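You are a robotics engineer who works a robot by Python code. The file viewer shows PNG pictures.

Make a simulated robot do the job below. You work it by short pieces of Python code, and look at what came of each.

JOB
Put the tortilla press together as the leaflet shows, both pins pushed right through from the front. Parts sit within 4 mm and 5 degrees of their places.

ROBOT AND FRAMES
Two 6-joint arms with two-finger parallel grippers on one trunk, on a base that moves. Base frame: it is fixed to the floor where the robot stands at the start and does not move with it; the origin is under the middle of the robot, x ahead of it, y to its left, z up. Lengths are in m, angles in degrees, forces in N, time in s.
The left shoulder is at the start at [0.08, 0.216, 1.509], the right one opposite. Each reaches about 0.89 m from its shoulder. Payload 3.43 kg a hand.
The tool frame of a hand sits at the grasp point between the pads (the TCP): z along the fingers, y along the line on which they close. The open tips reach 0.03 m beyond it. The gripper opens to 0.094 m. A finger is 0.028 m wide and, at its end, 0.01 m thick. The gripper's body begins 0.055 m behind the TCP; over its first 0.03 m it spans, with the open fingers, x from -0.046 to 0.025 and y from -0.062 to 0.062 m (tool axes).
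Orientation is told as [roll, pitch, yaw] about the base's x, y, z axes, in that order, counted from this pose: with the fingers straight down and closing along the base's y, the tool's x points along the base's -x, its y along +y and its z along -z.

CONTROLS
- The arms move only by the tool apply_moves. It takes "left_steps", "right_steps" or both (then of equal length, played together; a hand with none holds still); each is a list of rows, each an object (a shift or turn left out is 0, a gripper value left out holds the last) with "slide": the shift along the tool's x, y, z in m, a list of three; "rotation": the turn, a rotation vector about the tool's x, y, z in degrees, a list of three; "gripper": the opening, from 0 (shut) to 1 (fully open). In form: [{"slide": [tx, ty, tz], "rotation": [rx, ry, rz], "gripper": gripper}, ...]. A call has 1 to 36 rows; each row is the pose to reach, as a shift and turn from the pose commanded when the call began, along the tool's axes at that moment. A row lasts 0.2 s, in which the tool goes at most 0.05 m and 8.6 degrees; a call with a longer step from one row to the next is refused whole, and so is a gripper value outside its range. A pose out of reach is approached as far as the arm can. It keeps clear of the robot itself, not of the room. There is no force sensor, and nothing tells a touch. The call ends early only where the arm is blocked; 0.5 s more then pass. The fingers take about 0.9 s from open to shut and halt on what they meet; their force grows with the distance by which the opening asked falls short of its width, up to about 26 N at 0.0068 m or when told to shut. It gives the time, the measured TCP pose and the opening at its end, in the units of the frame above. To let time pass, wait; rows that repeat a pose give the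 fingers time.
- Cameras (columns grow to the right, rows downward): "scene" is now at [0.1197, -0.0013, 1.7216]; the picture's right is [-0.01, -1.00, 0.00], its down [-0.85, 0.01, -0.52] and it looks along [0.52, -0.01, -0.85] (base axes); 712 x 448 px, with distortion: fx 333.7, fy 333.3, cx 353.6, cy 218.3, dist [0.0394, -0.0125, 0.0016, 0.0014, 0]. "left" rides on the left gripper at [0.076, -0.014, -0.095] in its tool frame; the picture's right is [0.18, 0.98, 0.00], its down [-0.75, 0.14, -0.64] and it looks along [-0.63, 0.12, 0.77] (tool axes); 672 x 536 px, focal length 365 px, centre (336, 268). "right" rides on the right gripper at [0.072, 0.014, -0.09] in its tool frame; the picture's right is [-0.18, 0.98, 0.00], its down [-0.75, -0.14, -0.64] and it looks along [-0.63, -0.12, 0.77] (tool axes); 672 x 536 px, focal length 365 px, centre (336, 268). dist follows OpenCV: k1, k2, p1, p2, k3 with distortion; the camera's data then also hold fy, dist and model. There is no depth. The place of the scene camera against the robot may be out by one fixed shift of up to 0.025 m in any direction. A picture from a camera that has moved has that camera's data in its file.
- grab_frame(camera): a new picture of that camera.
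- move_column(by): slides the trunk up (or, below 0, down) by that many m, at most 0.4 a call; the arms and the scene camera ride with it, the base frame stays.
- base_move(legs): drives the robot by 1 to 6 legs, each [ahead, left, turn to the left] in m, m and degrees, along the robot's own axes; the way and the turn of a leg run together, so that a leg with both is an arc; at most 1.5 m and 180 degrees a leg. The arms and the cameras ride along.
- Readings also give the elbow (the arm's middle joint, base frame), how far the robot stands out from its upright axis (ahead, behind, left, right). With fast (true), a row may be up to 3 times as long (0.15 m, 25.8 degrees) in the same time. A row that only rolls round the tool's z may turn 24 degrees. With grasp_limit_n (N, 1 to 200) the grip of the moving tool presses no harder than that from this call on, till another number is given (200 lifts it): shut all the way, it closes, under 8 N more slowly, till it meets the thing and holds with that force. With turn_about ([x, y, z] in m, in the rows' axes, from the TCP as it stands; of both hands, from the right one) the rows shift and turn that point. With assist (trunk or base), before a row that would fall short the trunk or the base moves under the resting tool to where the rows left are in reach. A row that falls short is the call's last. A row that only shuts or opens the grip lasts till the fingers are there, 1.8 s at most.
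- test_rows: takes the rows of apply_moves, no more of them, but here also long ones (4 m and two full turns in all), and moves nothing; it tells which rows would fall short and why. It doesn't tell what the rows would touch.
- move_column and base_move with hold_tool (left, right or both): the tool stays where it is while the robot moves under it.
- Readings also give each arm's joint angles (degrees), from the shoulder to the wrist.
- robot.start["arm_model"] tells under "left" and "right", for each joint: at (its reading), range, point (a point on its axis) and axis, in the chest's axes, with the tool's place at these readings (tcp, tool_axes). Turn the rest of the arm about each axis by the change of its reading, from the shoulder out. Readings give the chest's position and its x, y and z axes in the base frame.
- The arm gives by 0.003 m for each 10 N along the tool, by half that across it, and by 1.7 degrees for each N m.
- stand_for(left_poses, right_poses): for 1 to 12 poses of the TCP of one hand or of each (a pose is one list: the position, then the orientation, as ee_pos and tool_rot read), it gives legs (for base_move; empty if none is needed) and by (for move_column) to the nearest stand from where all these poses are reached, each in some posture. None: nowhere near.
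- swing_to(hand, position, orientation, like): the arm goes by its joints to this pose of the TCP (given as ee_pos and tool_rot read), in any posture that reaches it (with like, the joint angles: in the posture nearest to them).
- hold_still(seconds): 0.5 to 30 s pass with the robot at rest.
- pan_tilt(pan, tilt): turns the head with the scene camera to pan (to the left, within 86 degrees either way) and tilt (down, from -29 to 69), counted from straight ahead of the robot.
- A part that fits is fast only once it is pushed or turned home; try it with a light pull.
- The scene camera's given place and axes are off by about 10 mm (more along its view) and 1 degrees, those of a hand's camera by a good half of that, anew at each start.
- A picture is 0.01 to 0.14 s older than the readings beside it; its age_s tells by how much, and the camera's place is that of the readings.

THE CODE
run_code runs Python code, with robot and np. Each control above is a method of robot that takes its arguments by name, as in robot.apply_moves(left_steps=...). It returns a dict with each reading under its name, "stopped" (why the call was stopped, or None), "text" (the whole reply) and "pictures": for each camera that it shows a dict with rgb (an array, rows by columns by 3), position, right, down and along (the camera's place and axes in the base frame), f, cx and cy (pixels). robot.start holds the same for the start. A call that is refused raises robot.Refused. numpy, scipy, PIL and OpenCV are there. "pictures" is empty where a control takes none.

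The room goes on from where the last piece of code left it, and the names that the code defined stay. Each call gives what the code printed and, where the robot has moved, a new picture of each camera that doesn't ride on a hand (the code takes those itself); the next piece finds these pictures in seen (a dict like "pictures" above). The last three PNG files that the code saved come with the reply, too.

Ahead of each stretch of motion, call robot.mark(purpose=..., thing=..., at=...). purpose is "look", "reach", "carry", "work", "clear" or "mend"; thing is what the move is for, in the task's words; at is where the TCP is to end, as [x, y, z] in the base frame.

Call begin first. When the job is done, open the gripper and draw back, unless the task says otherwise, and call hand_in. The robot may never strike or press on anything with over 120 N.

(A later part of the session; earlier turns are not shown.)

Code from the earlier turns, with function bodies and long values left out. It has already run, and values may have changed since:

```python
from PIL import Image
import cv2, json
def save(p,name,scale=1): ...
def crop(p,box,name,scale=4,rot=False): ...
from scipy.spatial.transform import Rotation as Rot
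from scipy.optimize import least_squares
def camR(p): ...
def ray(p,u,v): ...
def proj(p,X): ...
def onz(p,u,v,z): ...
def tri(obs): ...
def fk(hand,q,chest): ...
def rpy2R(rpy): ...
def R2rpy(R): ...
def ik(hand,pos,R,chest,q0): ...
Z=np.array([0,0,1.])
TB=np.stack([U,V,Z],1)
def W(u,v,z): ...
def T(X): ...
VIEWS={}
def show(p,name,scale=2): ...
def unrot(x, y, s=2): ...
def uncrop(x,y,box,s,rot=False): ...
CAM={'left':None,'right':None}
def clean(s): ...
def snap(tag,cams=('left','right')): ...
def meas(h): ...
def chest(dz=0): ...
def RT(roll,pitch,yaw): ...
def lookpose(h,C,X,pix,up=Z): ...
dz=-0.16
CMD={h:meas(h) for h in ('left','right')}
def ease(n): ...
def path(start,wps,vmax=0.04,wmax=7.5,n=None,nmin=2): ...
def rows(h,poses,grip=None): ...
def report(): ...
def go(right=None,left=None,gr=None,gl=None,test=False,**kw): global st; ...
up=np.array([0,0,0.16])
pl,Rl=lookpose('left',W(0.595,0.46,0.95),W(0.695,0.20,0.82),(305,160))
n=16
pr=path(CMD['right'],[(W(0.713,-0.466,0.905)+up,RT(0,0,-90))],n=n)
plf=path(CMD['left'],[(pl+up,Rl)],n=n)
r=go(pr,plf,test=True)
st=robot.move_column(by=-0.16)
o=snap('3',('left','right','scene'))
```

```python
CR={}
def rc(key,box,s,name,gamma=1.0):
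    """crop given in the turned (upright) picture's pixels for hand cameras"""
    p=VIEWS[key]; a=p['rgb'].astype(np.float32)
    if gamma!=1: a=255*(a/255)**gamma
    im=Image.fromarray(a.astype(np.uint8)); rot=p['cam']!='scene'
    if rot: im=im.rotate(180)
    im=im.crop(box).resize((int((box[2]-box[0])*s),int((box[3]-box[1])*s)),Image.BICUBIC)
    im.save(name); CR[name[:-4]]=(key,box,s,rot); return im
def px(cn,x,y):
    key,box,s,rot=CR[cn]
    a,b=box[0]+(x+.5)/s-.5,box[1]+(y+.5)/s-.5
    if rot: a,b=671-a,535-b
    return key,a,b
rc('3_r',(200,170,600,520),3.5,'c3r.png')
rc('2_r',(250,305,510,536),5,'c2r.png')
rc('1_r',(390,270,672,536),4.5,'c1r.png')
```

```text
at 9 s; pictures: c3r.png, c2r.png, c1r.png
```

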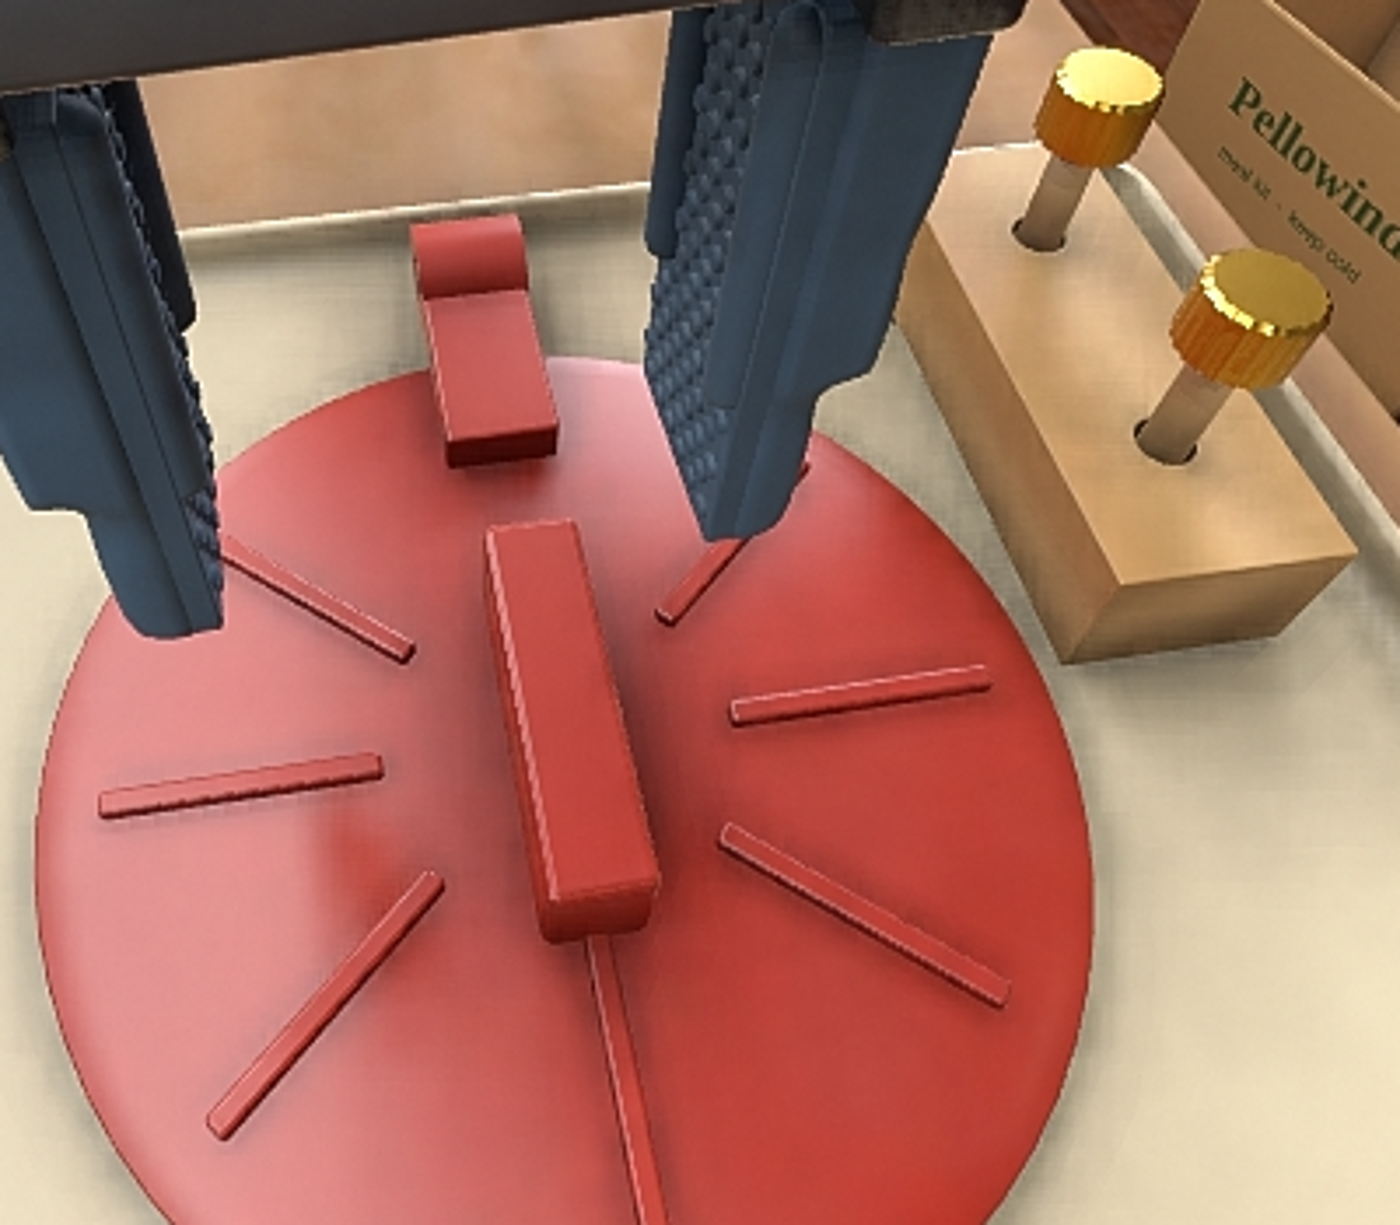

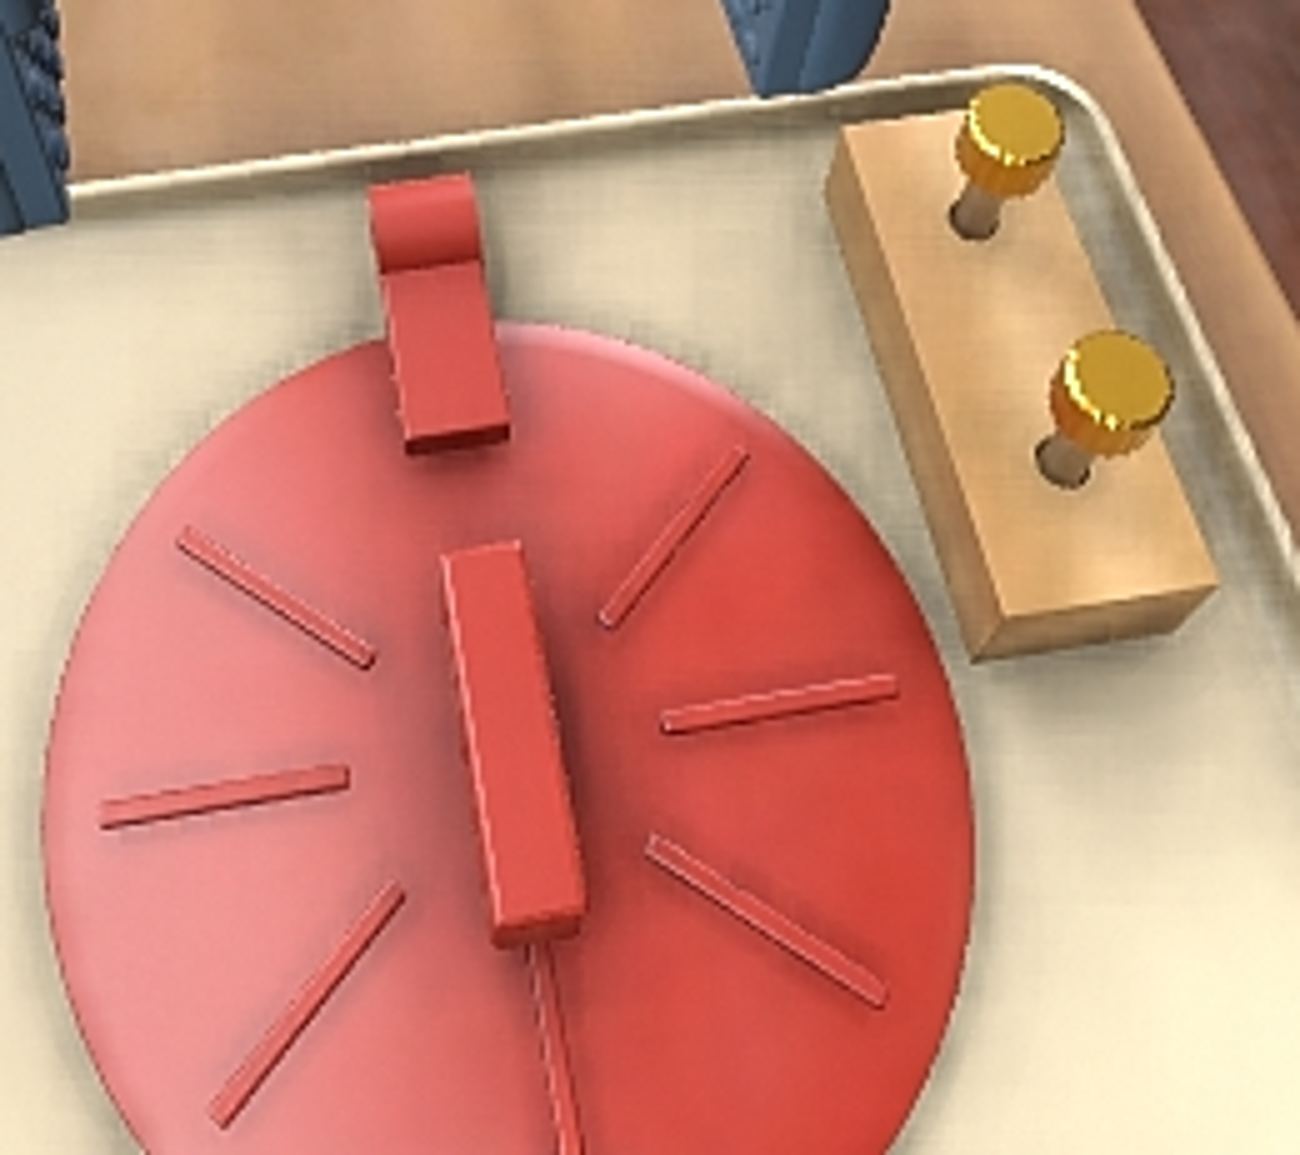

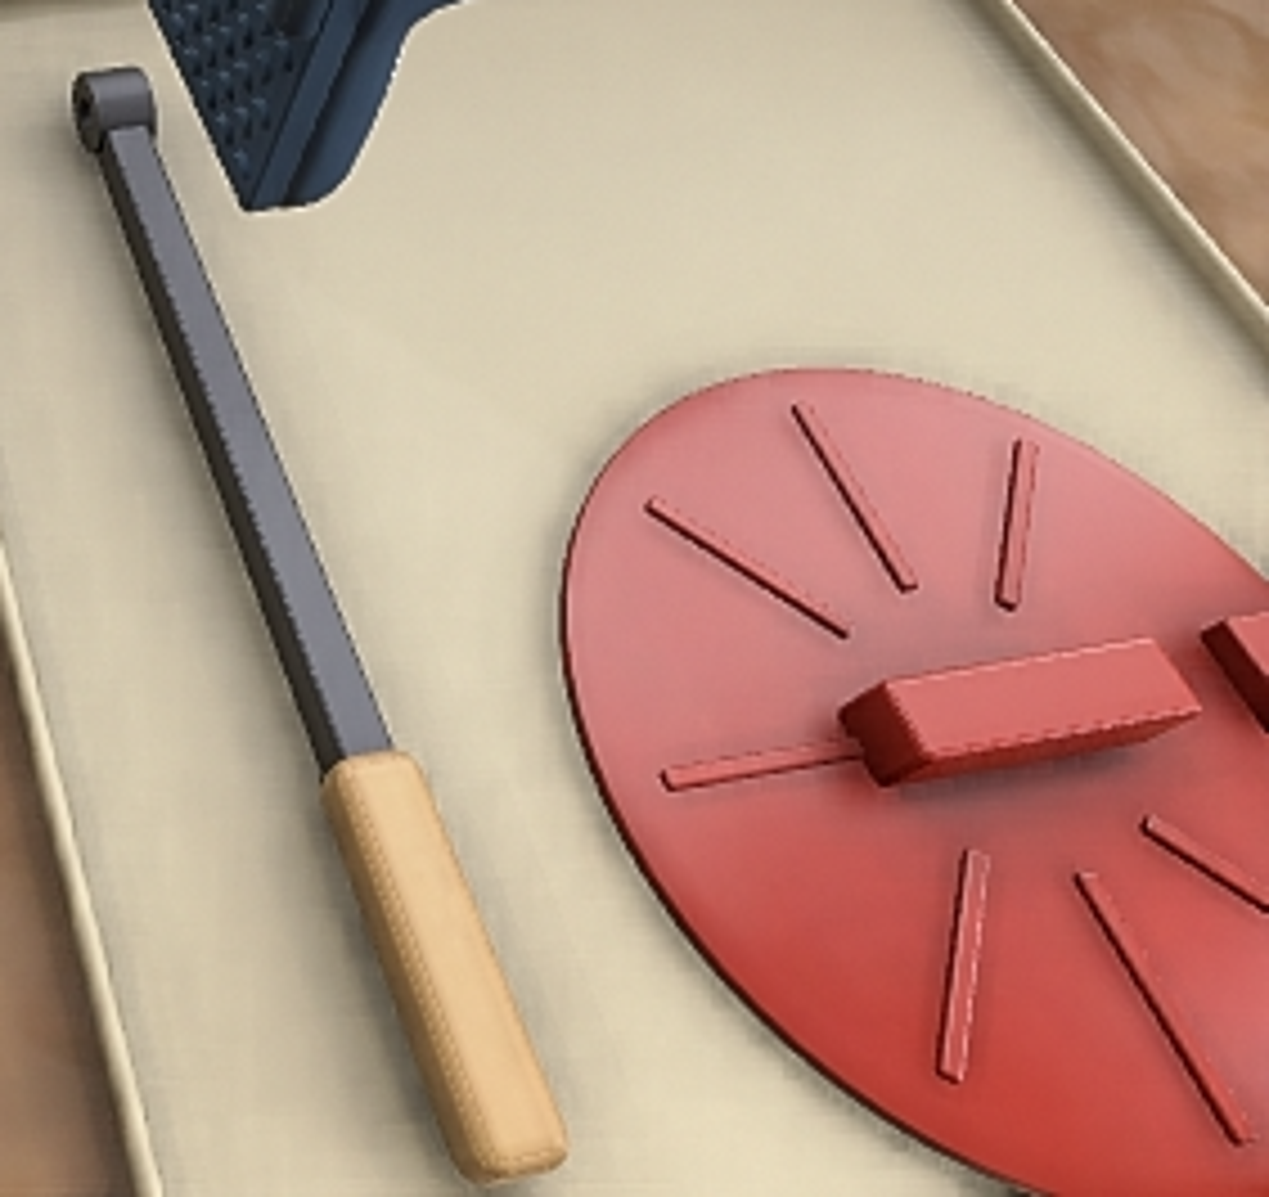

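```python
rc('3_l',(295,260,475,425),7.5,'c3l.png',0.65)
rc('2_l',(295,380,475,536),7.5,'c2l.png',0.65)
rc('0_l',(140,310,400,490),5.5,'c0l.png',0.65)
```

```text
at 9 s; pictures: c3l.png, c2l.png, c0l.png
```

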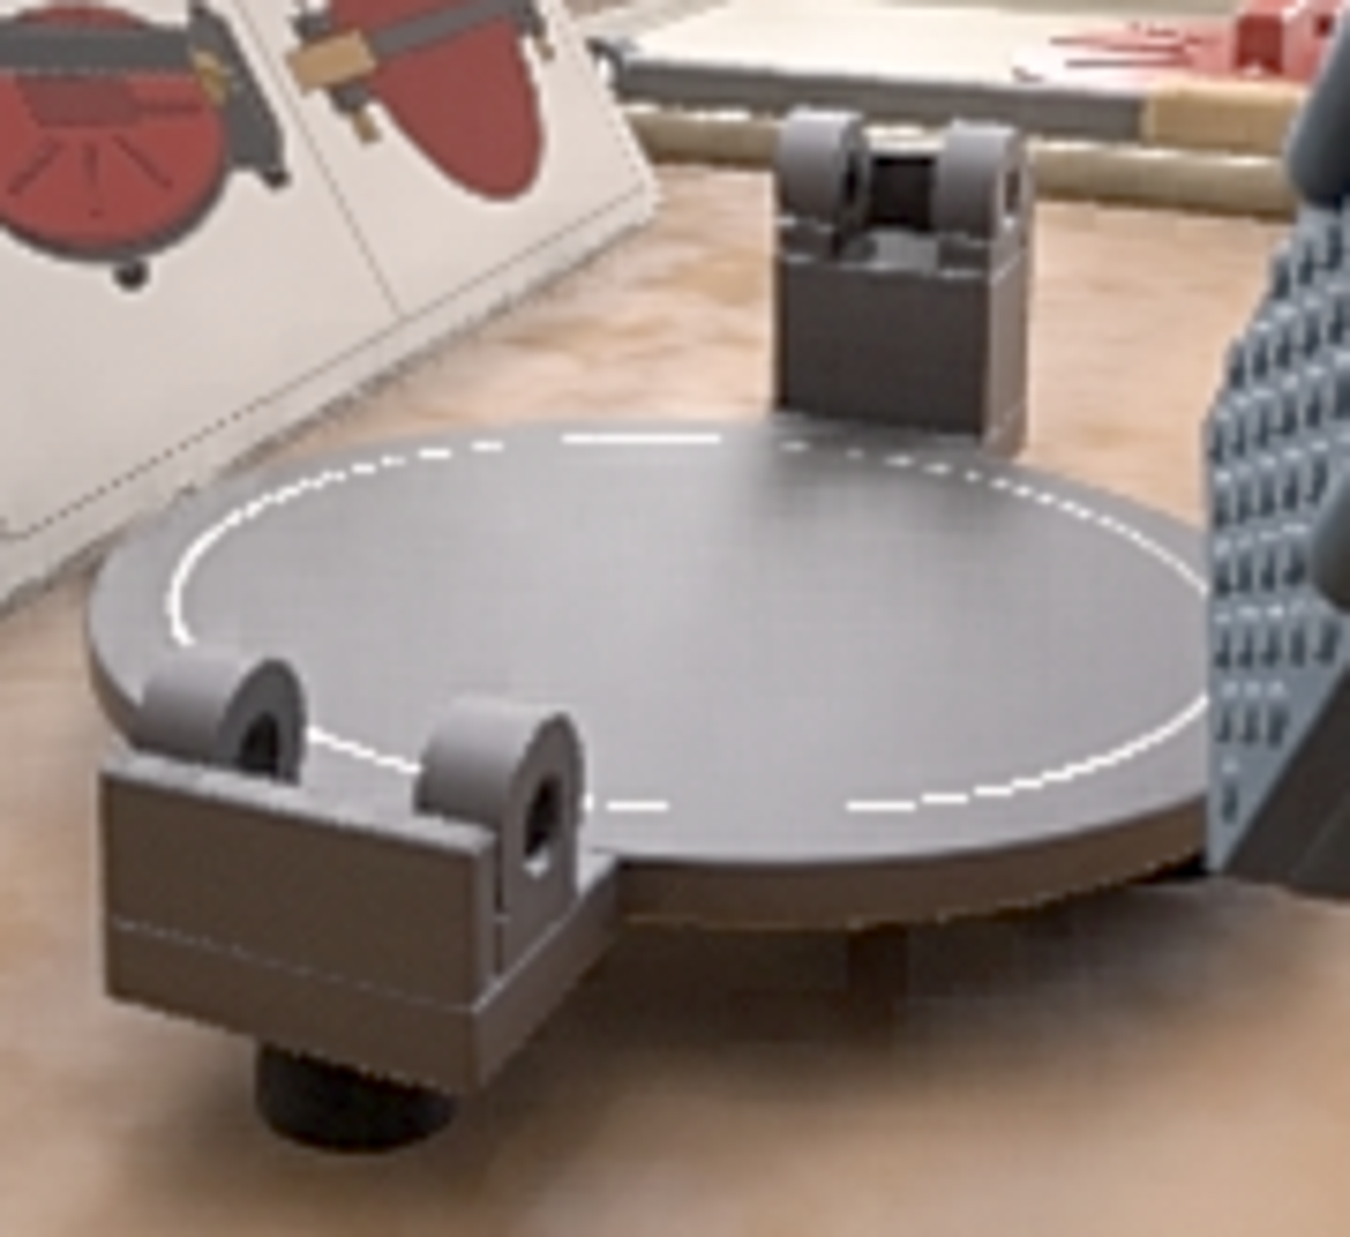

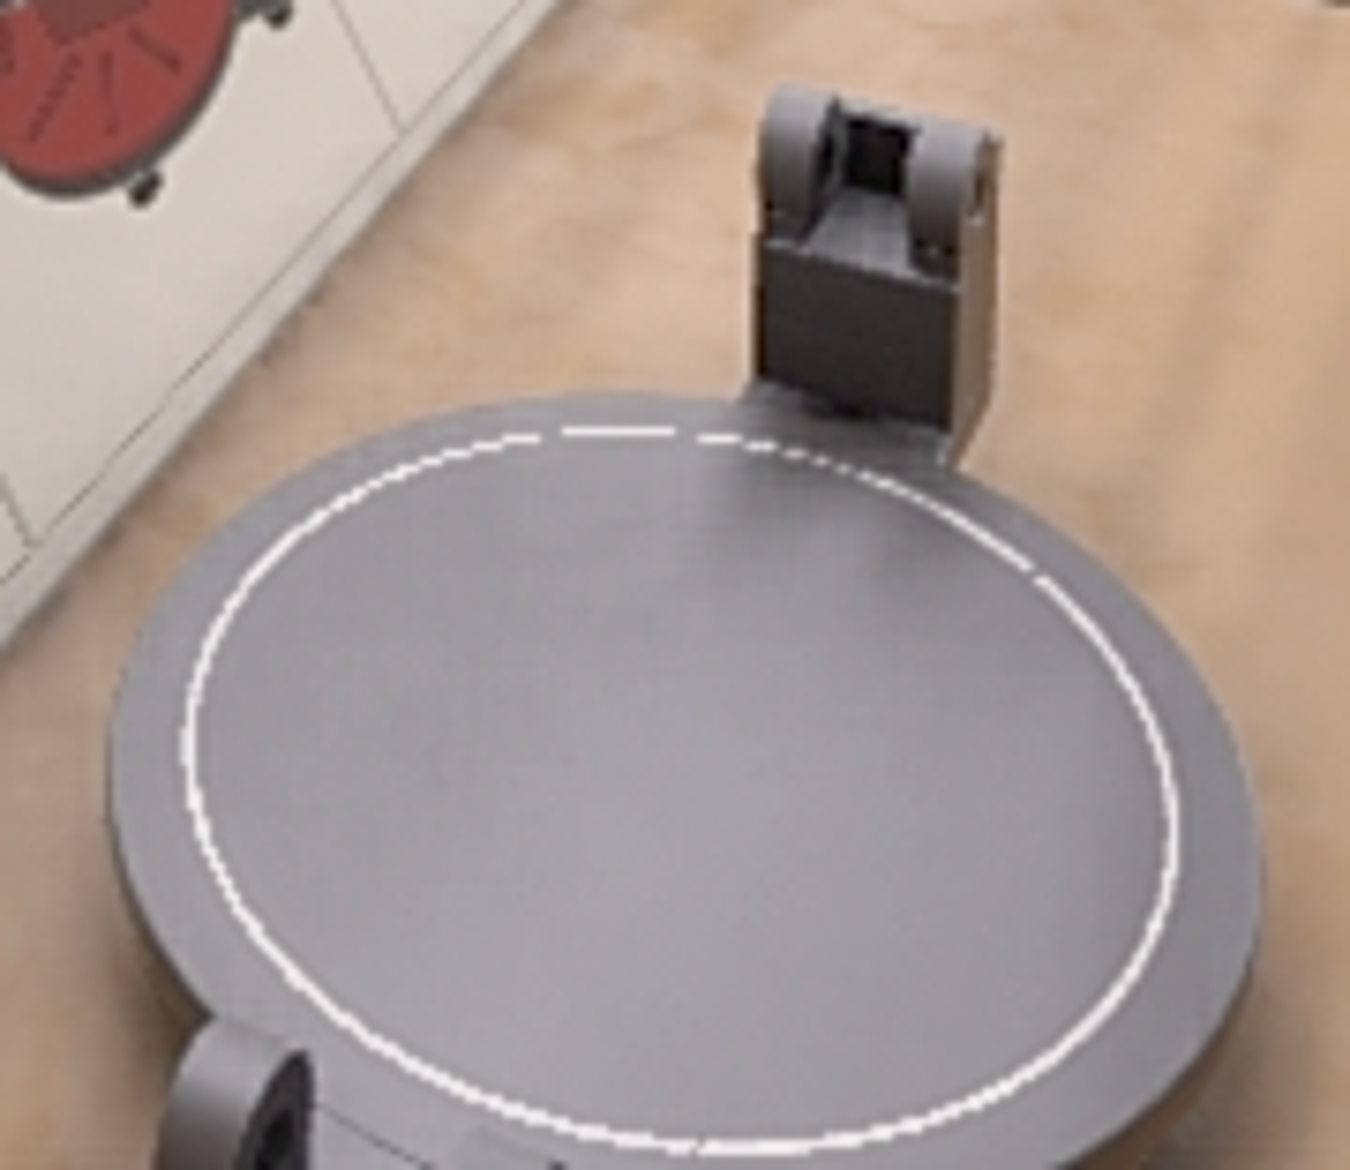

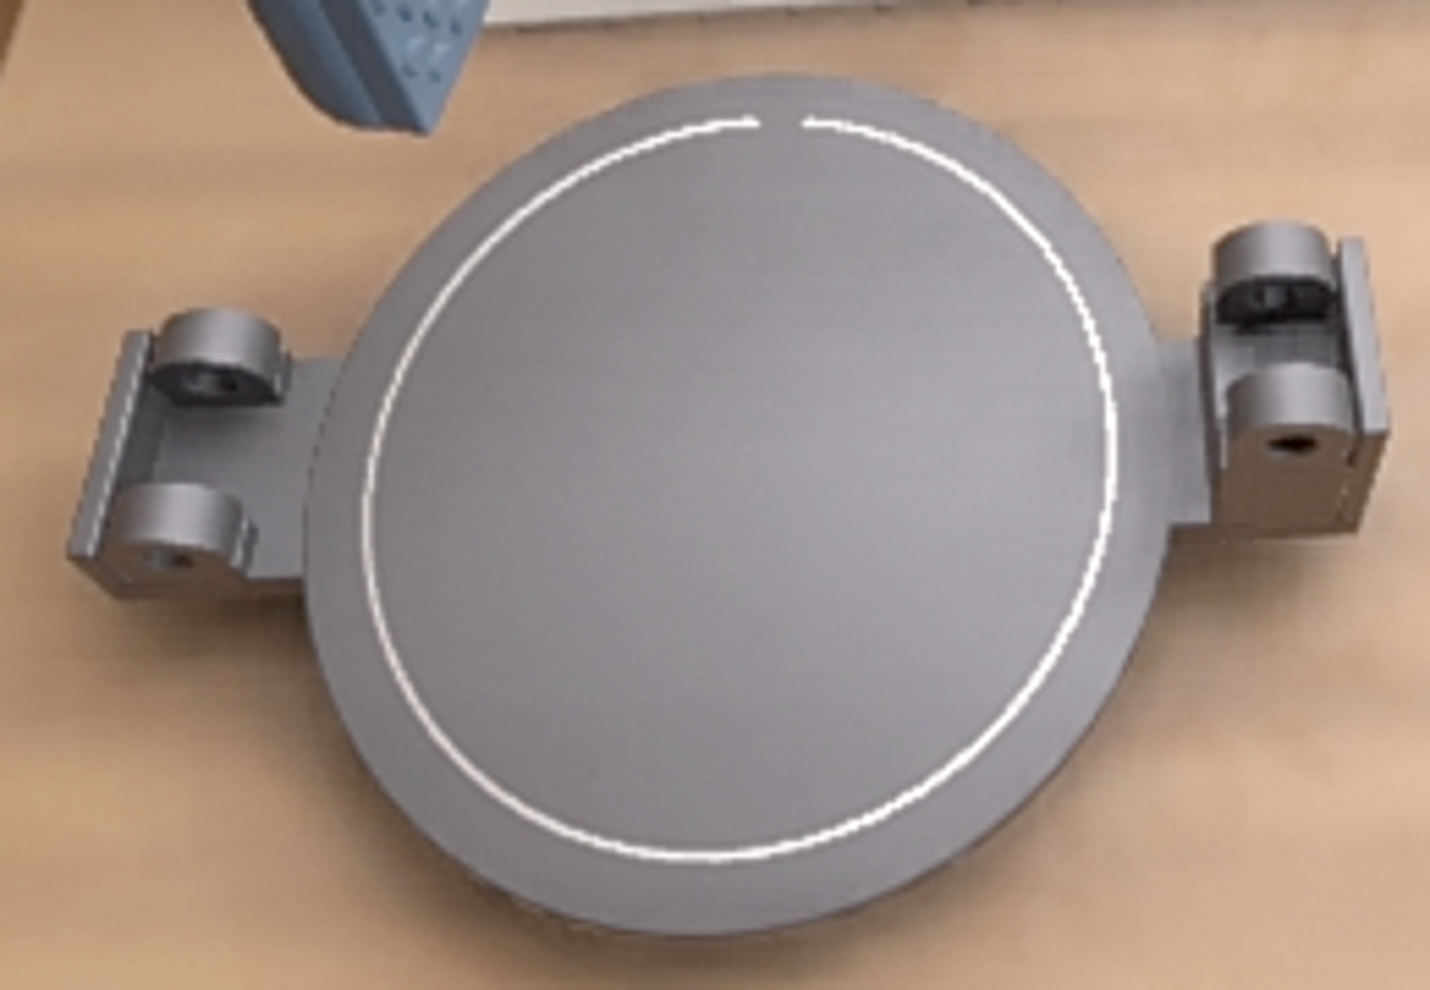

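```python
rc('1_r',(180,240,490,380),4.5,'f1r.png',0.7)
rc('1_l',(180,250,510,400),4.2,'f1l.png',0.6)
rc('2_r',(215,240,450,370),5.5,'f2r.png',0.7)
```

```text
at 9 s; pictures: f1r.png, f1l.png, f2r.png
```

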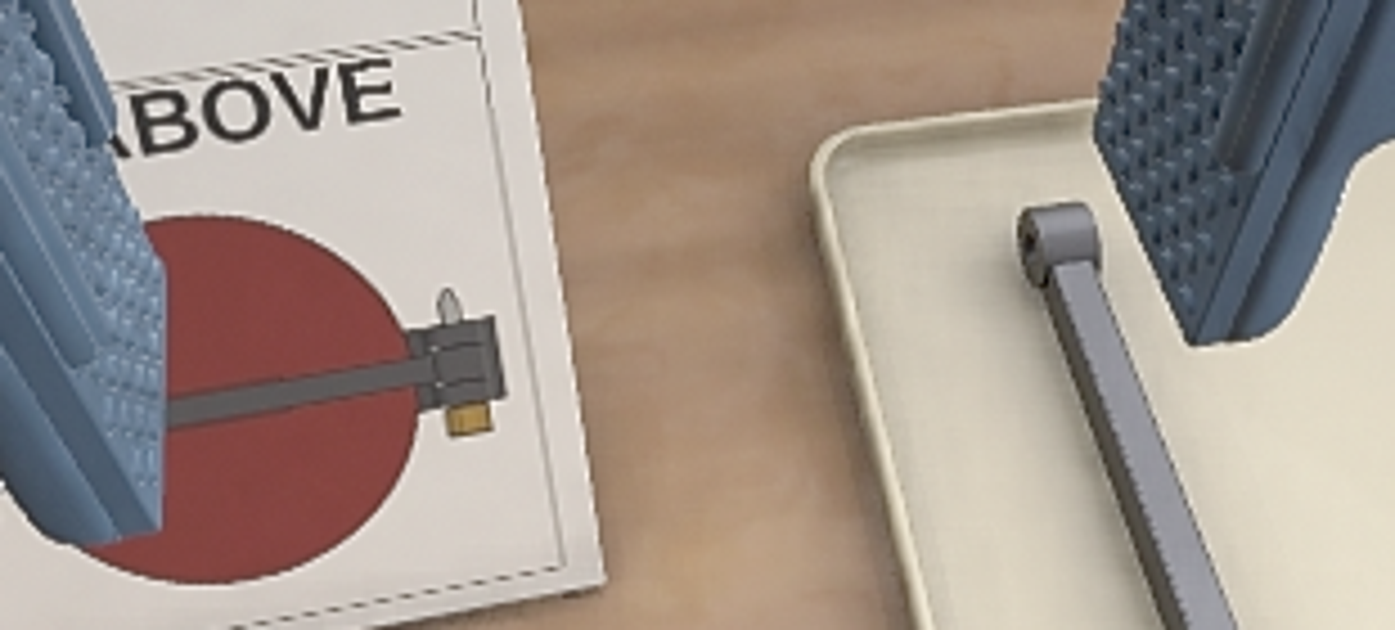

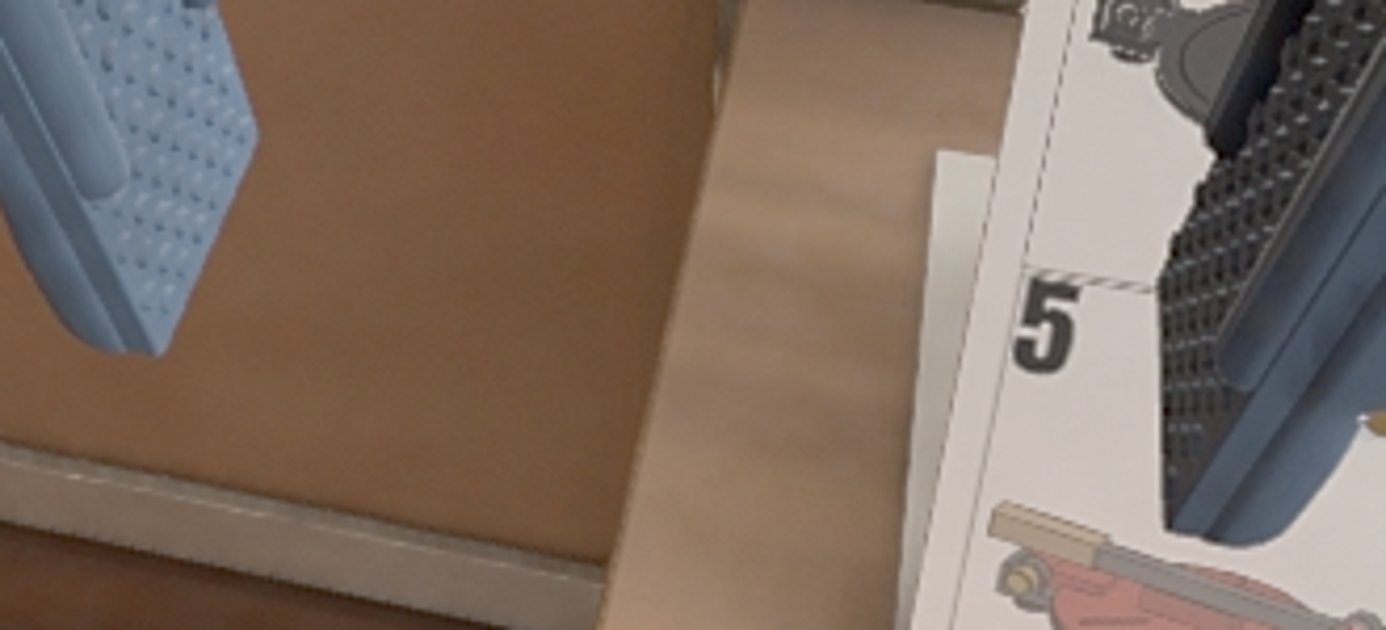

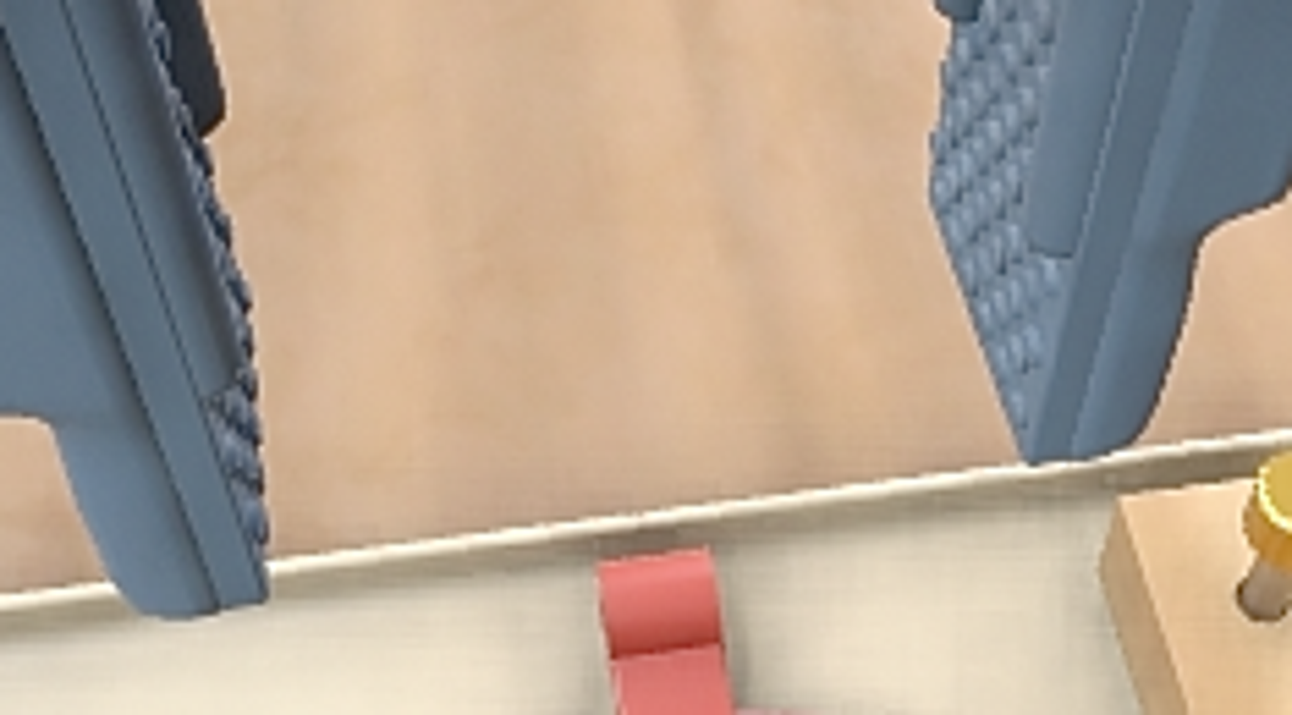

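```python
CR['c0r']=('0_r',(672-520,536-370,672-220,536-170),4.5,True)
for k in ['0_l','1_l','2_l','3_l','0_r','1_r','2_r','3_r']: CR['F'+k]=(k,(0,0,672,536),2,True)
OBS=[]  # (point name, view, u, v, sigma)
def add(cn,d,sig=0.6):
    for nm,(x,y) in d.items(): OBS.append((nm,*px(cn,x,y),sig))
add('c3r',dict(No=(102,803),Ni=(380,764),NWo=(216,1129),NWi=(436,876),NEi=(408,651),SEi=(662,615),Si=(733,712),So=(988,677),SWi=(726,832),SWo=(1005,997),lugWb=(447,442),lugWf=(558,425),lugEb=(425,298),lugEf=(528,289),pin1=(1267,291),pin2=(1110,79),bkTbW=(1120,585),bkTfW=(1357,550),bkBbW=(1063,663),bkBfW=(1278,635),h1=(1165,441),h2=(1038,233),ribWb=(548,900),ribWf=(660,880),ribEb=(485,529),ribEf=(577,521)))
add('c2r',dict(No=(102,815),Ni=(347,775),NWo=(217,1118),NWi=(398,888),NEo=(182,534),NEi=(371,658),SEi=(605,620),SEo=(743,452),Si=(664,722),So=(896,685),SWi=(652,843),SWo=(882,999),lugWb=(405,441),lugWf=(510,423),lugEb=(383,274),lugEf=(482,260),pin1=(1118,378),pin2=(1016,124),bkTbW=(1003,618),bkTfW=(1218,582),bkBbW=(974,662),bkBfW=(1172,632),h1=(1063,463),h2=(974,218),ribWb=(494,923),ribWf=(585,907),ribEb=(441,555),ribEf=(521,542)))
add('c1r',dict(Wo=(665,777),NWo=(652,501),NWi=(849,630),No=(800,403),Ni=(910,584),NEo=(1027,440),NEi=(1008,603),SWi=(977,852),SWo=(952,1077),Si=(1087,874),So=(1245,1139),SEi=(1152,820),lugWb=(1224,619),ribWb=(886,681),ribWf=(925,760),ribEb=(1153,638),ribEf=(1203,708)))
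add('c0r',dict(Wo=(468,487),NWo=(498,335),No=(624,259),Ni=(673,343),NEo=(780,251),SEi=(790,445),SEo=(925,492),Si=(738,477),So=(800,589),SWi=(671,482),SWo=(615,600),lugWb=(865,317),lugWf=(889,350),lugEb=(966,283),lugEf=(993,319),pin1=(966,526),pin2=(1153,461),h1=(958,622),h2=(1132,557),bkTbW=(835,592),bkTfW=(900,713),bkBfW=(898,772),ribWb=(596,379),ribWf=(612,411),ribEb=(788,324),ribEf=(806,352)))
add('c0l',dict(LwTf=(67,553),LwTb=(128,331),LwBf=(113,600),Lh=(168,556),Lhb=(213,381),RwTf=(1391,431),Rh=(1291,441),Rhb=(1275,297),RpBf=(1211,521),RpTb=(1203,290)))
add('c3l',dict(LwTf=(478,852),LwTb=(100,775),LwBf=(478,1092),Lh=(543,822),Lhb=(260,757),Rh=(1012,192),Rhb=(852,183),RpTb=(778,255),RpTf=(992,280),RpBb=(780,410),RpBf=(985,432)))
add('c2l',dict(RpTb=(757,240),RpTf=(958,290),RpBb=(757,380),RpBf=(948,430),Rh=(981,195),RwTf=(1001,135)))
add('F1_l',dict(lfBL=(783,862),ft=(806,573)),0.9)
add('F2_l',dict(lfBL=(485,1049),ft=(244,938),lfBR=(764,730)),0.9)
add('F3_l',dict(lfBL=(471,752),ft=(216,692),lfBR=(765,577)),0.9)
add('f1r',dict(lfBR=(606,583)),0.9)
OBS.append(('lfBR','0_r',(1154+.5)/2-.5,(537+.5)/2-.5,0.9))
add('F2_r',dict(cb1=(1059,387),cb2=(1191,358),cb3=(1226,542),cb4=(1151,631),rb1=(54,710),rb2=(258,680)),0.9)
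add('F3_r',dict(cb1=(1099,319),cb2=(1237,289),cb3=(1288,472),cb4=(1203,578),rb2=(85,484)),0.9)
add('F1_r',dict(rb1=(1128,392),rb2=(1214,489)),0.9)
FING=[] # (view,u,v,sx,sy)
def addf(cn,x,y,sx,sy): FING.append((*px(cn,x,y),sx,sy))
# in the turned picture, left is +y of the tool
addf('f1r',162,529,1,1);addf('f1r',166,260,-1,1);addf('f1r',1191,346,1,-1);addf('f1r',1094,140,-1,-1)
addf('f2r',269,600,1,1);addf('f2r',1029,464,1,-1);addf('f2r',929,195,-1,-1)
addf('f1l',161,357,1,1);addf('f1l',259,138,-1,1);addf('f1l',1168,529,1,-1);addf('f1l',1157,288,-1,-1)
SCR=[]
for cn,pts in [('F1_r',[(255,334),(452,312),(884,262),(1046,244)]),('F1_l',[(231,292),(407,312),(886,367),(1105,393)])]:
    for (x,y),(s,i) in zip(pts,[(1,1),(1,0),(-1,0),(-1,1)]): SCR.append((*px(cn,x,y),s,i))
HN={'l':'left','r':'right'}
def toolpose(key):
    s=VIEWS[key]['state'];h=HN[key[-1]]
    return np.array(s[h+'_ee_pos']),rpy2R(s[h+'_tool_rot'])
def pin_proj(C,Rc,X):
    x=(np.atleast_2d(X)-C)@Rc; return np.stack([336+365.2*x[:,0]/x[:,2],268+365.2*x[:,1]/x[:,2]],1)
CAM0={h:CAM[h] for h in CAM}
def BA(verbose=True,pp=(0,0)):
    global CAMC,PT,VP,FG
    names=sorted({o[0] for o in OBS if sum(1 for q in OBS if q[0]==o[0])>1}); keys=sorted({o[1] for o in OBS})
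    X0=np.array([tri([(VIEWS[o[1]],o[2],o[3]) for o in OBS if o[0]==n])[0] for n in names])
    def unpack(x):
        cams={}
        for i,h in enumerate(('left','right')):
            d=x[6*i:6*i+6]; cams[h]=(CAM0[h][0]+d[:3]*1e-3,Rot.from_rotvec(np.radians(d[3:])).as_matrix()@CAM0[h][1])
        fg=x[12:20]; o=20; vp={}
        for k in keys:
            d=x[o:o+6];o+=6;p,R=toolpose(k); vp[k]=(p+d[:3]*1e-3,Rot.from_rotvec(np.radians(d[3:])).as_matrix()@R)
        return cams,fg,vp,X0+x[o:].reshape(-1,3)*1e-3
    def res(x,parts=False):
        cams,fg,vp,X=unpack(x); r=[];ro=[]
        cp={k:(vp[k][0]+vp[k][1]@cams[HN[k[-1]]][0],vp[k][1]@cams[HN[k[-1]]][1]) for k in keys}
        for n,k,u,v,s in OBS:
            if n in names: ro.append((pin_proj(*cp[k],X[names.index(n)])[0]-[u+pp[0],v+pp[1]])/s)
        rf=[]
        for k,u,v,sx,sy in FING:
            h=HN[k[-1]];op=VIEWS[k]['state'][h+'_opening']
            rf.append((pin_proj(*cams[h],np.array([sx*(0.014+fg[0]*1e-3),sy*(op/2+fg[1]*1e-3),0.03+fg[2]*1e-3]))[0]-[u+pp[0],v+pp[1]])/0.8)
        for k,u,v,s,i in SCR:
            h=HN[k[-1]]
            rf.append((pin_proj(*cams[h],np.array([0.02+fg[3]*1e-3,s*([0.02,0.036][i]+fg[4+i]*1e-3),-0.05+fg[6+i]*1e-3]))[0]-[u+pp[0],v+pp[1]])/0.6)
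        pr=np.r_[x[:12]/np.tile([3.5]*3+[.45]*3,2),fg/np.array([1.5,.7,.7,20,20,20,20,20]),x[20:20+6*len(keys)]/np.tile([.6]*3+[.13]*3,len(keys))]
        if parts: return np.array(ro),np.array(rf),pr
        return np.r_[np.ravel(ro),np.ravel(rf),pr]
    s=least_squares(res,np.zeros(20+6*len(keys)+3*len(names)),loss='soft_l1',f_scale=2)
    CAMC,FG,VP,X=unpack(s.x); PT={n:T(x) for n,x in zip(names,X)}
    ro,rf,pr=res(s.x,True)
    cov=np.linalg.inv(s.jac.T@s.jac); sd=np.sqrt(np.diag(cov))
    print('cost',s.cost,'rms',np.sqrt((ro**2).mean()),np.sqrt((rf**2).mean()))
    print('left',s.x[:6],sd[:6],'\nright',s.x[6:12],sd[6:12],'\nfing',FG)
    if verbose:
        for i,k in enumerate(keys): print(k,np.round(s.x[20+6*i:26+6*i],2))
        for i,n in enumerate(names): print(n,PT[n],np.round(sd[20+6*len(keys)+3*i:][:3],1))
    oo=[o for o in OBS if o[0] in names]
    print('worst',[(oo[i][0],oo[i][1],np.round(ro[i],1)) for i in np.argsort(-np.abs(ro).max(1))[:6]])
    print(np.round(rf,1).tolist())
BA(pp=(0.5,0.5))
```

```text
cost 57.701848347402155 rms 0.4451904955012615 1.059306142873576
left [-0.3128 -0.3302 -7.2783  0.0997  0.5334 -0.2157] [0.7865 0.3402 1.0367 0.0899 0.1622 0.1258] 
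right [ 13.6019  -0.3981 -11.9783  -0.5365  -0.2217   0.2418] [0.824  0.326  1.0448 0.0831 0.1483 0.1262] 
fing [ -0.5226   0.7885   0.3759   4.3574   1.4724   3.1226 -13.747  -13.7209]
0_l [-0.03  0.02  0.06  0.01 -0.02  0.02]
0_r [-0.02  0.    0.13 -0.03 -0.03  0.04]
1_l [ 0.04 -0.11 -0.05 -0.03  0.01 -0.02]
1_r [-0.19 -0.46  0.09 -0.06  0.02 -0.11]
2_l [-0.38 -0.15 -0.17 -0.    0.12 -0.04]
2_r [ 0.5  -0.01  0.04  0.02 -0.06  0.  ]
3_l [ 0.28  0.21  0.12  0.01 -0.04  0.02]
3_r [-0.19  0.51 -0.23  0.   -0.01 -0.01]
Lh [0.6871 0.2209 0.8354] [0.9 1.  1. ]
Lhb [0.7196 0.2194 0.8356] [0.9 1.  1. ]
LwBf [0.687  0.238  0.8148] [0.9 1.  1. ]
LwTb [0.7295 0.2363 0.8385] [1. 1. 1.]
LwTf [0.6874 0.2372 0.8391] [0.9 1.  1. ]
NEi [ 0.7202 -0.4785  0.8116] [0.6 1.  2.1]
NEo [ 0.7521 -0.5077  0.8112] [0.8 1.  1.9]
NWi [ 0.7218 -0.4414  0.8119] [0.6 0.9 2.1]
NWo [ 0.7559 -0.4151  0.8119] [0.7 0.7 1.9]
Ni [ 0.7276 -0.46    0.8123] [0.6 0.8 1.8]
No [ 0.7707 -0.4622  0.8116] [0.8 0.9 2. ]
Rh [0.683  0.0218 0.8624] [0.9 1.  1.4]
Rhb [0.7099 0.0209 0.8614] [1.  1.1 1.6]
RpBb [0.7178 0.0333 0.8243] [2.  3.2 2.1]
RpBf [0.6837 0.0336 0.8248] [0.9 1.1 1.5]
RpTb [0.7182 0.0326 0.8504] [0.9 1.1 1.5]
RpTf [0.6837 0.0313 0.8496] [1.7 3.2 2. ]
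RwTf [0.6828 0.0049 0.8652] [1.  1.1 1.7]
SEi [ 0.6764 -0.4767  0.8119] [0.6 0.8 1.7]
SEo [ 0.642  -0.5016  0.813 ] [0.8 0.9 1.8]
SWi [ 0.6777 -0.4393  0.8125] [0.6 0.7 1.6]
SWo [ 0.6462 -0.4102  0.8123] [0.6 0.6 1.5]
Si [ 0.6705 -0.4574  0.8127] [0.6 0.7 1.6]
So [ 0.6275 -0.4554  0.8124] [0.6 0.7 1.5]
Wo [ 0.7027 -0.3875  0.8109] [0.8 0.9 1.9]
bkBbW [ 0.6096 -0.4583  0.8043] [1.2 1.3 2.8]
bkBfW [ 0.571  -0.4559  0.805 ] [0.7 0.7 1.5]
bkTbW [ 0.6104 -0.4581  0.8318] [0.6 0.7 1.4]
bkTfW [ 0.5713 -0.4563  0.8326] [0.7 0.7 1.4]
cb1 [-0.2543 -1.3802  0.24  ] [30.6 53.8 37.5]
cb2 [-0.5774 -1.4229  0.2347] [43.6 59.  37.8]
cb3 [-0.3106 -0.964   0.2372] [32.  31.3 31.9]
cb4 [-0.2359 -0.9128  0.0655] [35.4 34.2 45.5]
ft [1.0082 0.2199 0.801 ] [2.8 1.3 2.1]
h1 [ 0.5889 -0.4819  0.8316] [0.7 0.7 1.4]
h2 [ 0.5866 -0.532   0.8318] [0.7 0.9 1.5]
lfBL [0.8187 0.2197 0.8028] [1.4 1.1 1.6]
lfBR [ 0.817  -0.1986  0.8024] [1.4 1.  2.2]
lugEb [ 0.7051 -0.5494  0.8196] [0.7 1.1 1.8]
lugEf [ 0.6849 -0.547   0.8215] [0.7 1.  1.7]
lugWb [ 0.7069 -0.515   0.8182] [0.6 1.  1.7]
lugWf [ 0.6868 -0.5125  0.822 ] [0.6 1.  1.7]
pin1 [ 0.5894 -0.4819  0.8695] [0.6 0.7 1.3]
pin2 [ 0.5869 -0.5317  0.8695] [0.6 0.8 1.4]
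rb1 [ 1.0251 -0.6265  0.8026] [5.8 3.3 5.6]
rb2 [ 0.9196 -0.625   0.8007] [3.1 2.6 3.3]
ribEb [ 0.7049 -0.489   0.8286] [0.6 0.9 1.6]
ribEf [ 0.6903 -0.4871  0.8302] [0.6 0.9 1.6]
ribWb [ 0.7079 -0.4302  0.8294] [0.6 0.7 1.6]
ribWf [ 0.6928 -0.4294  0.83  ] [0.6 0.7 1.7]
worst [('ribWf', '1_r', array([-2.5,  0.8])), ('ribWf', '0_r', array([ 0.1, -1.7])), ('SEi', '0_r', array([-1. ,  1.5])), ('RpTb', '0_l', array([0.2, 1.2])), ('lugWf', '0_r', array([ 0.7, -1.2])), ('ribEf', '3_r', array([1. , 0.8]))]
[[0.3, 0.7], [-0.1, -5.2], [0.5, -0.1], [0.4, 2.2], [0.2, 0.6], [0.5, -0.2], [-0.3, -0.0], [0.1, 0.1], [0.5, -0.4], [1.1, -1.2], [-0.5, 2.1], [-0.4, -0.2], [0.3, 0.4], [-0.4, -0.2], [-0.1, -0.0], [-0.2, 0.1], [-0.2, 0.0], [0.4, -0.2], [-0.4, 0.1]]
at 9 s; pictures: none, as the robot has not moved
```

```python
FING=[f for i,f in enumerate(FING) if i!=1]
F_all,S_all=FING[:],SCR[:]
FING=FING[:1];SCR=[]
BA(False,pp=(0.5,0.5)); print(PT['ribWb'],PT['Lh'],PT['lfBR'],PT['pin1'])
FING,SCR=F_all,S_all
BA(False,pp=(0.5,0.5)); print(PT['ribWb'],PT['Lh'],PT['lfBR'],PT['pin1'])
print(CAMC)
```

```text
cost 40.12002464519486 rms 0.44393179428005414 0.1805952229463657
left [ 1.608  -2.3387 -3.5939  0.1744  0.3905 -0.2388] [2.265  2.3445 2.5845 0.1775 0.279  0.2749] 
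right [13.9142 -0.1635 -8.8102 -0.4864 -0.2313  0.2802] [1.2378 0.7995 2.2711 0.1386 0.1777 0.2027] 
fing [ 1.7793 -0.093   0.2127 -0.      0.      0.      0.      0.    ]
worst [('ribWf', '1_r', array([-2.4,  0.8])), ('ribWf', '0_r', array([ 0.1, -1.7])), ('SEi', '0_r', array([-1. ,  1.5])), ('RpTb', '0_l', array([0.2, 1.3])), ('lugWf', '0_r', array([ 0.7, -1.2])), ('ribEf', '3_r', array([1. , 0.8]))]
[[0.1, 0.2]]
[ 0.7077 -0.43    0.8263] [0.6858 0.2189 0.8316] [ 0.8157 -0.1988  0.8005] [ 0.5891 -0.4817  0.8665]
cost 49.49872174219795 rms 0.44576974234193895 0.5659447456478812
left [-0.5218 -0.3498 -7.3256  0.0948  0.5785 -0.2304] [0.796  0.3431 1.0492 0.0903 0.1633 0.1251] 
right [ 13.4044  -0.2877 -11.9574  -0.5301  -0.2408   0.3274] [0.8425 0.3272 1.0581 0.0847 0.1494 0.129 ] 
fing [ -0.7047   0.7845   0.38     4.1859   1.4718   3.118  -13.7584 -13.735 ]
worst [('ribWf', '1_r', array([-2.5,  0.8])), ('ribWf', '0_r', array([ 0.2, -1.7])), ('SEi', '0_r', array([-1. ,  1.5])), ('RpTb', '0_l', array([0.2, 1.2])), ('lugWf', '0_r', array([ 0.7, -1.1])), ('ribEf', '3_r', array([1. , 0.8]))]
[[0.3, 0.4], [0.6, -0.1], [0.2, 1.5], [0.3, 0.3], [0.6, -0.2], [-0.4, -0.8], [-0.1, 0.4], [0.7, -0.9], [1.1, -1.0], [-0.5, 1.4], [-0.3, -0.4], [0.3, 0.2], [-0.5, -0.1], [0.0, 0.2], [-0.2, 0.2], [-0.2, 0.0], [0.4, -0.2], [-0.4, 0.1]]
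[ 0.7079 -0.4304  0.8294] [0.6871 0.221  0.8354] [ 0.8175 -0.1989  0.8021] [ 0.5893 -0.482   0.8695]
{'left': (array([ 0.0768, -0.0131, -0.1023]), array([[ 0.1867, -0.7586, -0.6242],
       [ 0.9824,  0.1447,  0.1179],
       [ 0.0009, -0.6353,  0.7723]])), 'right': (array([ 0.0874,  0.0123, -0.1026]), array([[-0.19  , -0.7498, -0.6338],
       [ 0.9817, -0.1518, -0.1147],
       [-0.0102, -0.644 ,  0.765 ]]))}
at 9 s; pictures: none, as the robot has not moved
```

```python
def cpose(key):
    h=HN[key[-1]]; p,R=VP[key] if key in VP else toolpose(key)
    return p+R@CAMC[h][0],R@CAMC[h][1]
def cray(key,u,v):
    C,Rc=cpose(key); d=Rc@np.array([(u+.5-336)/365.2,(v+.5-268)/365.2,1]); return T(C),T(d/np.linalg.norm(d))
def hit(obs,p0,n):
    o,d=cray(*obs); return o+d*np.dot(np.array(p0)-o,n)/np.dot(d,n)
def cproj(key,Xt):
    C,Rc=cpose(key); return pin_proj(C,Rc,np.atleast_2d(Xt)@TB.T)-.5
ring={}
for k in ['0_l','2_l','3_l']:
    a=VIEWS[k]['rgb'].astype(float).min(2); bg=cv2.medianBlur(a.astype(np.uint8),9).astype(float)
    ys,xs=np.nonzero((a-bg>45))
    pts=[]
    for x,y in zip(xs,ys):
        X=hit((k,x,y),[0,0,.824],Z); r=np.hypot(X[0]-.7045,X[1]-.1205)
        if 0.066<r<0.080 and X[1]<0.185: pts.append((x,y))
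    ring[k]=pts; print(k,len(pts))
RR={k:[cray(k,*q) for q in ring[k]] for k in ring}
def f(x,ks=ring):
    r=[]
    for k in ks:
        for o,d in RR[k]:
            X=o+d*(x[2]-o[2])/d[2]; r.append((np.hypot(X[0]-x[0],X[1]-x[1])-x[3])*1000)
    return r
s=least_squares(f,[.7045,.12,.824,.073],loss='soft_l1',f_scale=.5,x_scale=1e-3); print('ring',s.x,np.std(s.fun)); ringx=s.x
for k in ring:
    s2=least_squares(lambda x:f([x[0],x[1],s.x[2],x[2]],[k]),[.7045,.12,.073],loss='soft_l1',f_scale=.5,x_scale=1e-3);print(k,s2.x)
a=np.radians(-2.75);nl=np.array([np.cos(a),np.sin(a),0])
print('eye front hole',hit(px('c0r',1024,323),PT['lugEf'],nl))
print('lid rim',[np.round(np.linalg.norm((hit(px('c3r',*q),[0,0,.809],Z)-[.699,-.4588,0])[:2]),4) for q in [(36,860),(1094,900),(600,358),(160,1215),(1000,1200)]])
```

```text
0_l 600
2_l 411
3_l 166
ring [0.7045 0.1207 0.824  0.0702] 0.6527290028698046
0_l [0.7043 0.1208 0.0701]
2_l [0.7048 0.1205 0.0702]
3_l [0.7047 0.1211 0.0702]
eye front hole [ 0.6842 -0.5582  0.8163]
lid rim [np.float64(0.0823), np.float64(0.0823), np.float64(0.0823), np.float64(0.0828), np.float64(0.0821)]
at 9 s; pictures: none, as the robot has not moved
```

```python
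lid_c=np.array([0.699,-0.4588]); lid_yaw=-92.75
ld=np.array([np.cos(np.radians(lid_yaw)),np.sin(np.radians(lid_yaw))])
g=lid_c+0.005*ld
Rg=RT(0,0,lid_yaw); pg=W(g[0],g[1],0.845)
robot.mark(purpose='reach',thing='top plate of the tortilla press',at=list(pg))
pp_=path(CMD['right'],[(pg+[0,0,0.025],Rg),(pg,Rg)],vmax=0.014)
print(len(pp_))
go(pp_,gr=list(np.linspace(0.58,0.42,len(pp_))))
o=snap('4',('right',))
show(o['right'],'r.png')
```

```text
6
left uvz [0.6477 0.3513 0.9302] rpy [  9.8 -40.4 -78.4] open 0.094 err mm [ 0.9  1.3 -0.3] deg [-0.08  0.24  0.06] [32.4, 6.9, 0.0, 106.1, 44.6, -110.6, -89.6]
right uvz [ 0.6999 -0.4641  0.8441] rpy [  0.   -0.2 -92.7] open 0.039 err mm [ 1.2 -0.3 -0.9] deg [-0.2   0.01  0.05] [33.8, 29.9, 0.0, 66.2, -0.1, -95.9, 58.7]
t 10.8 stopped None chest [0.1605, 0.0933, 1.3499]
at 11 s; pictures: scene, r.png
```

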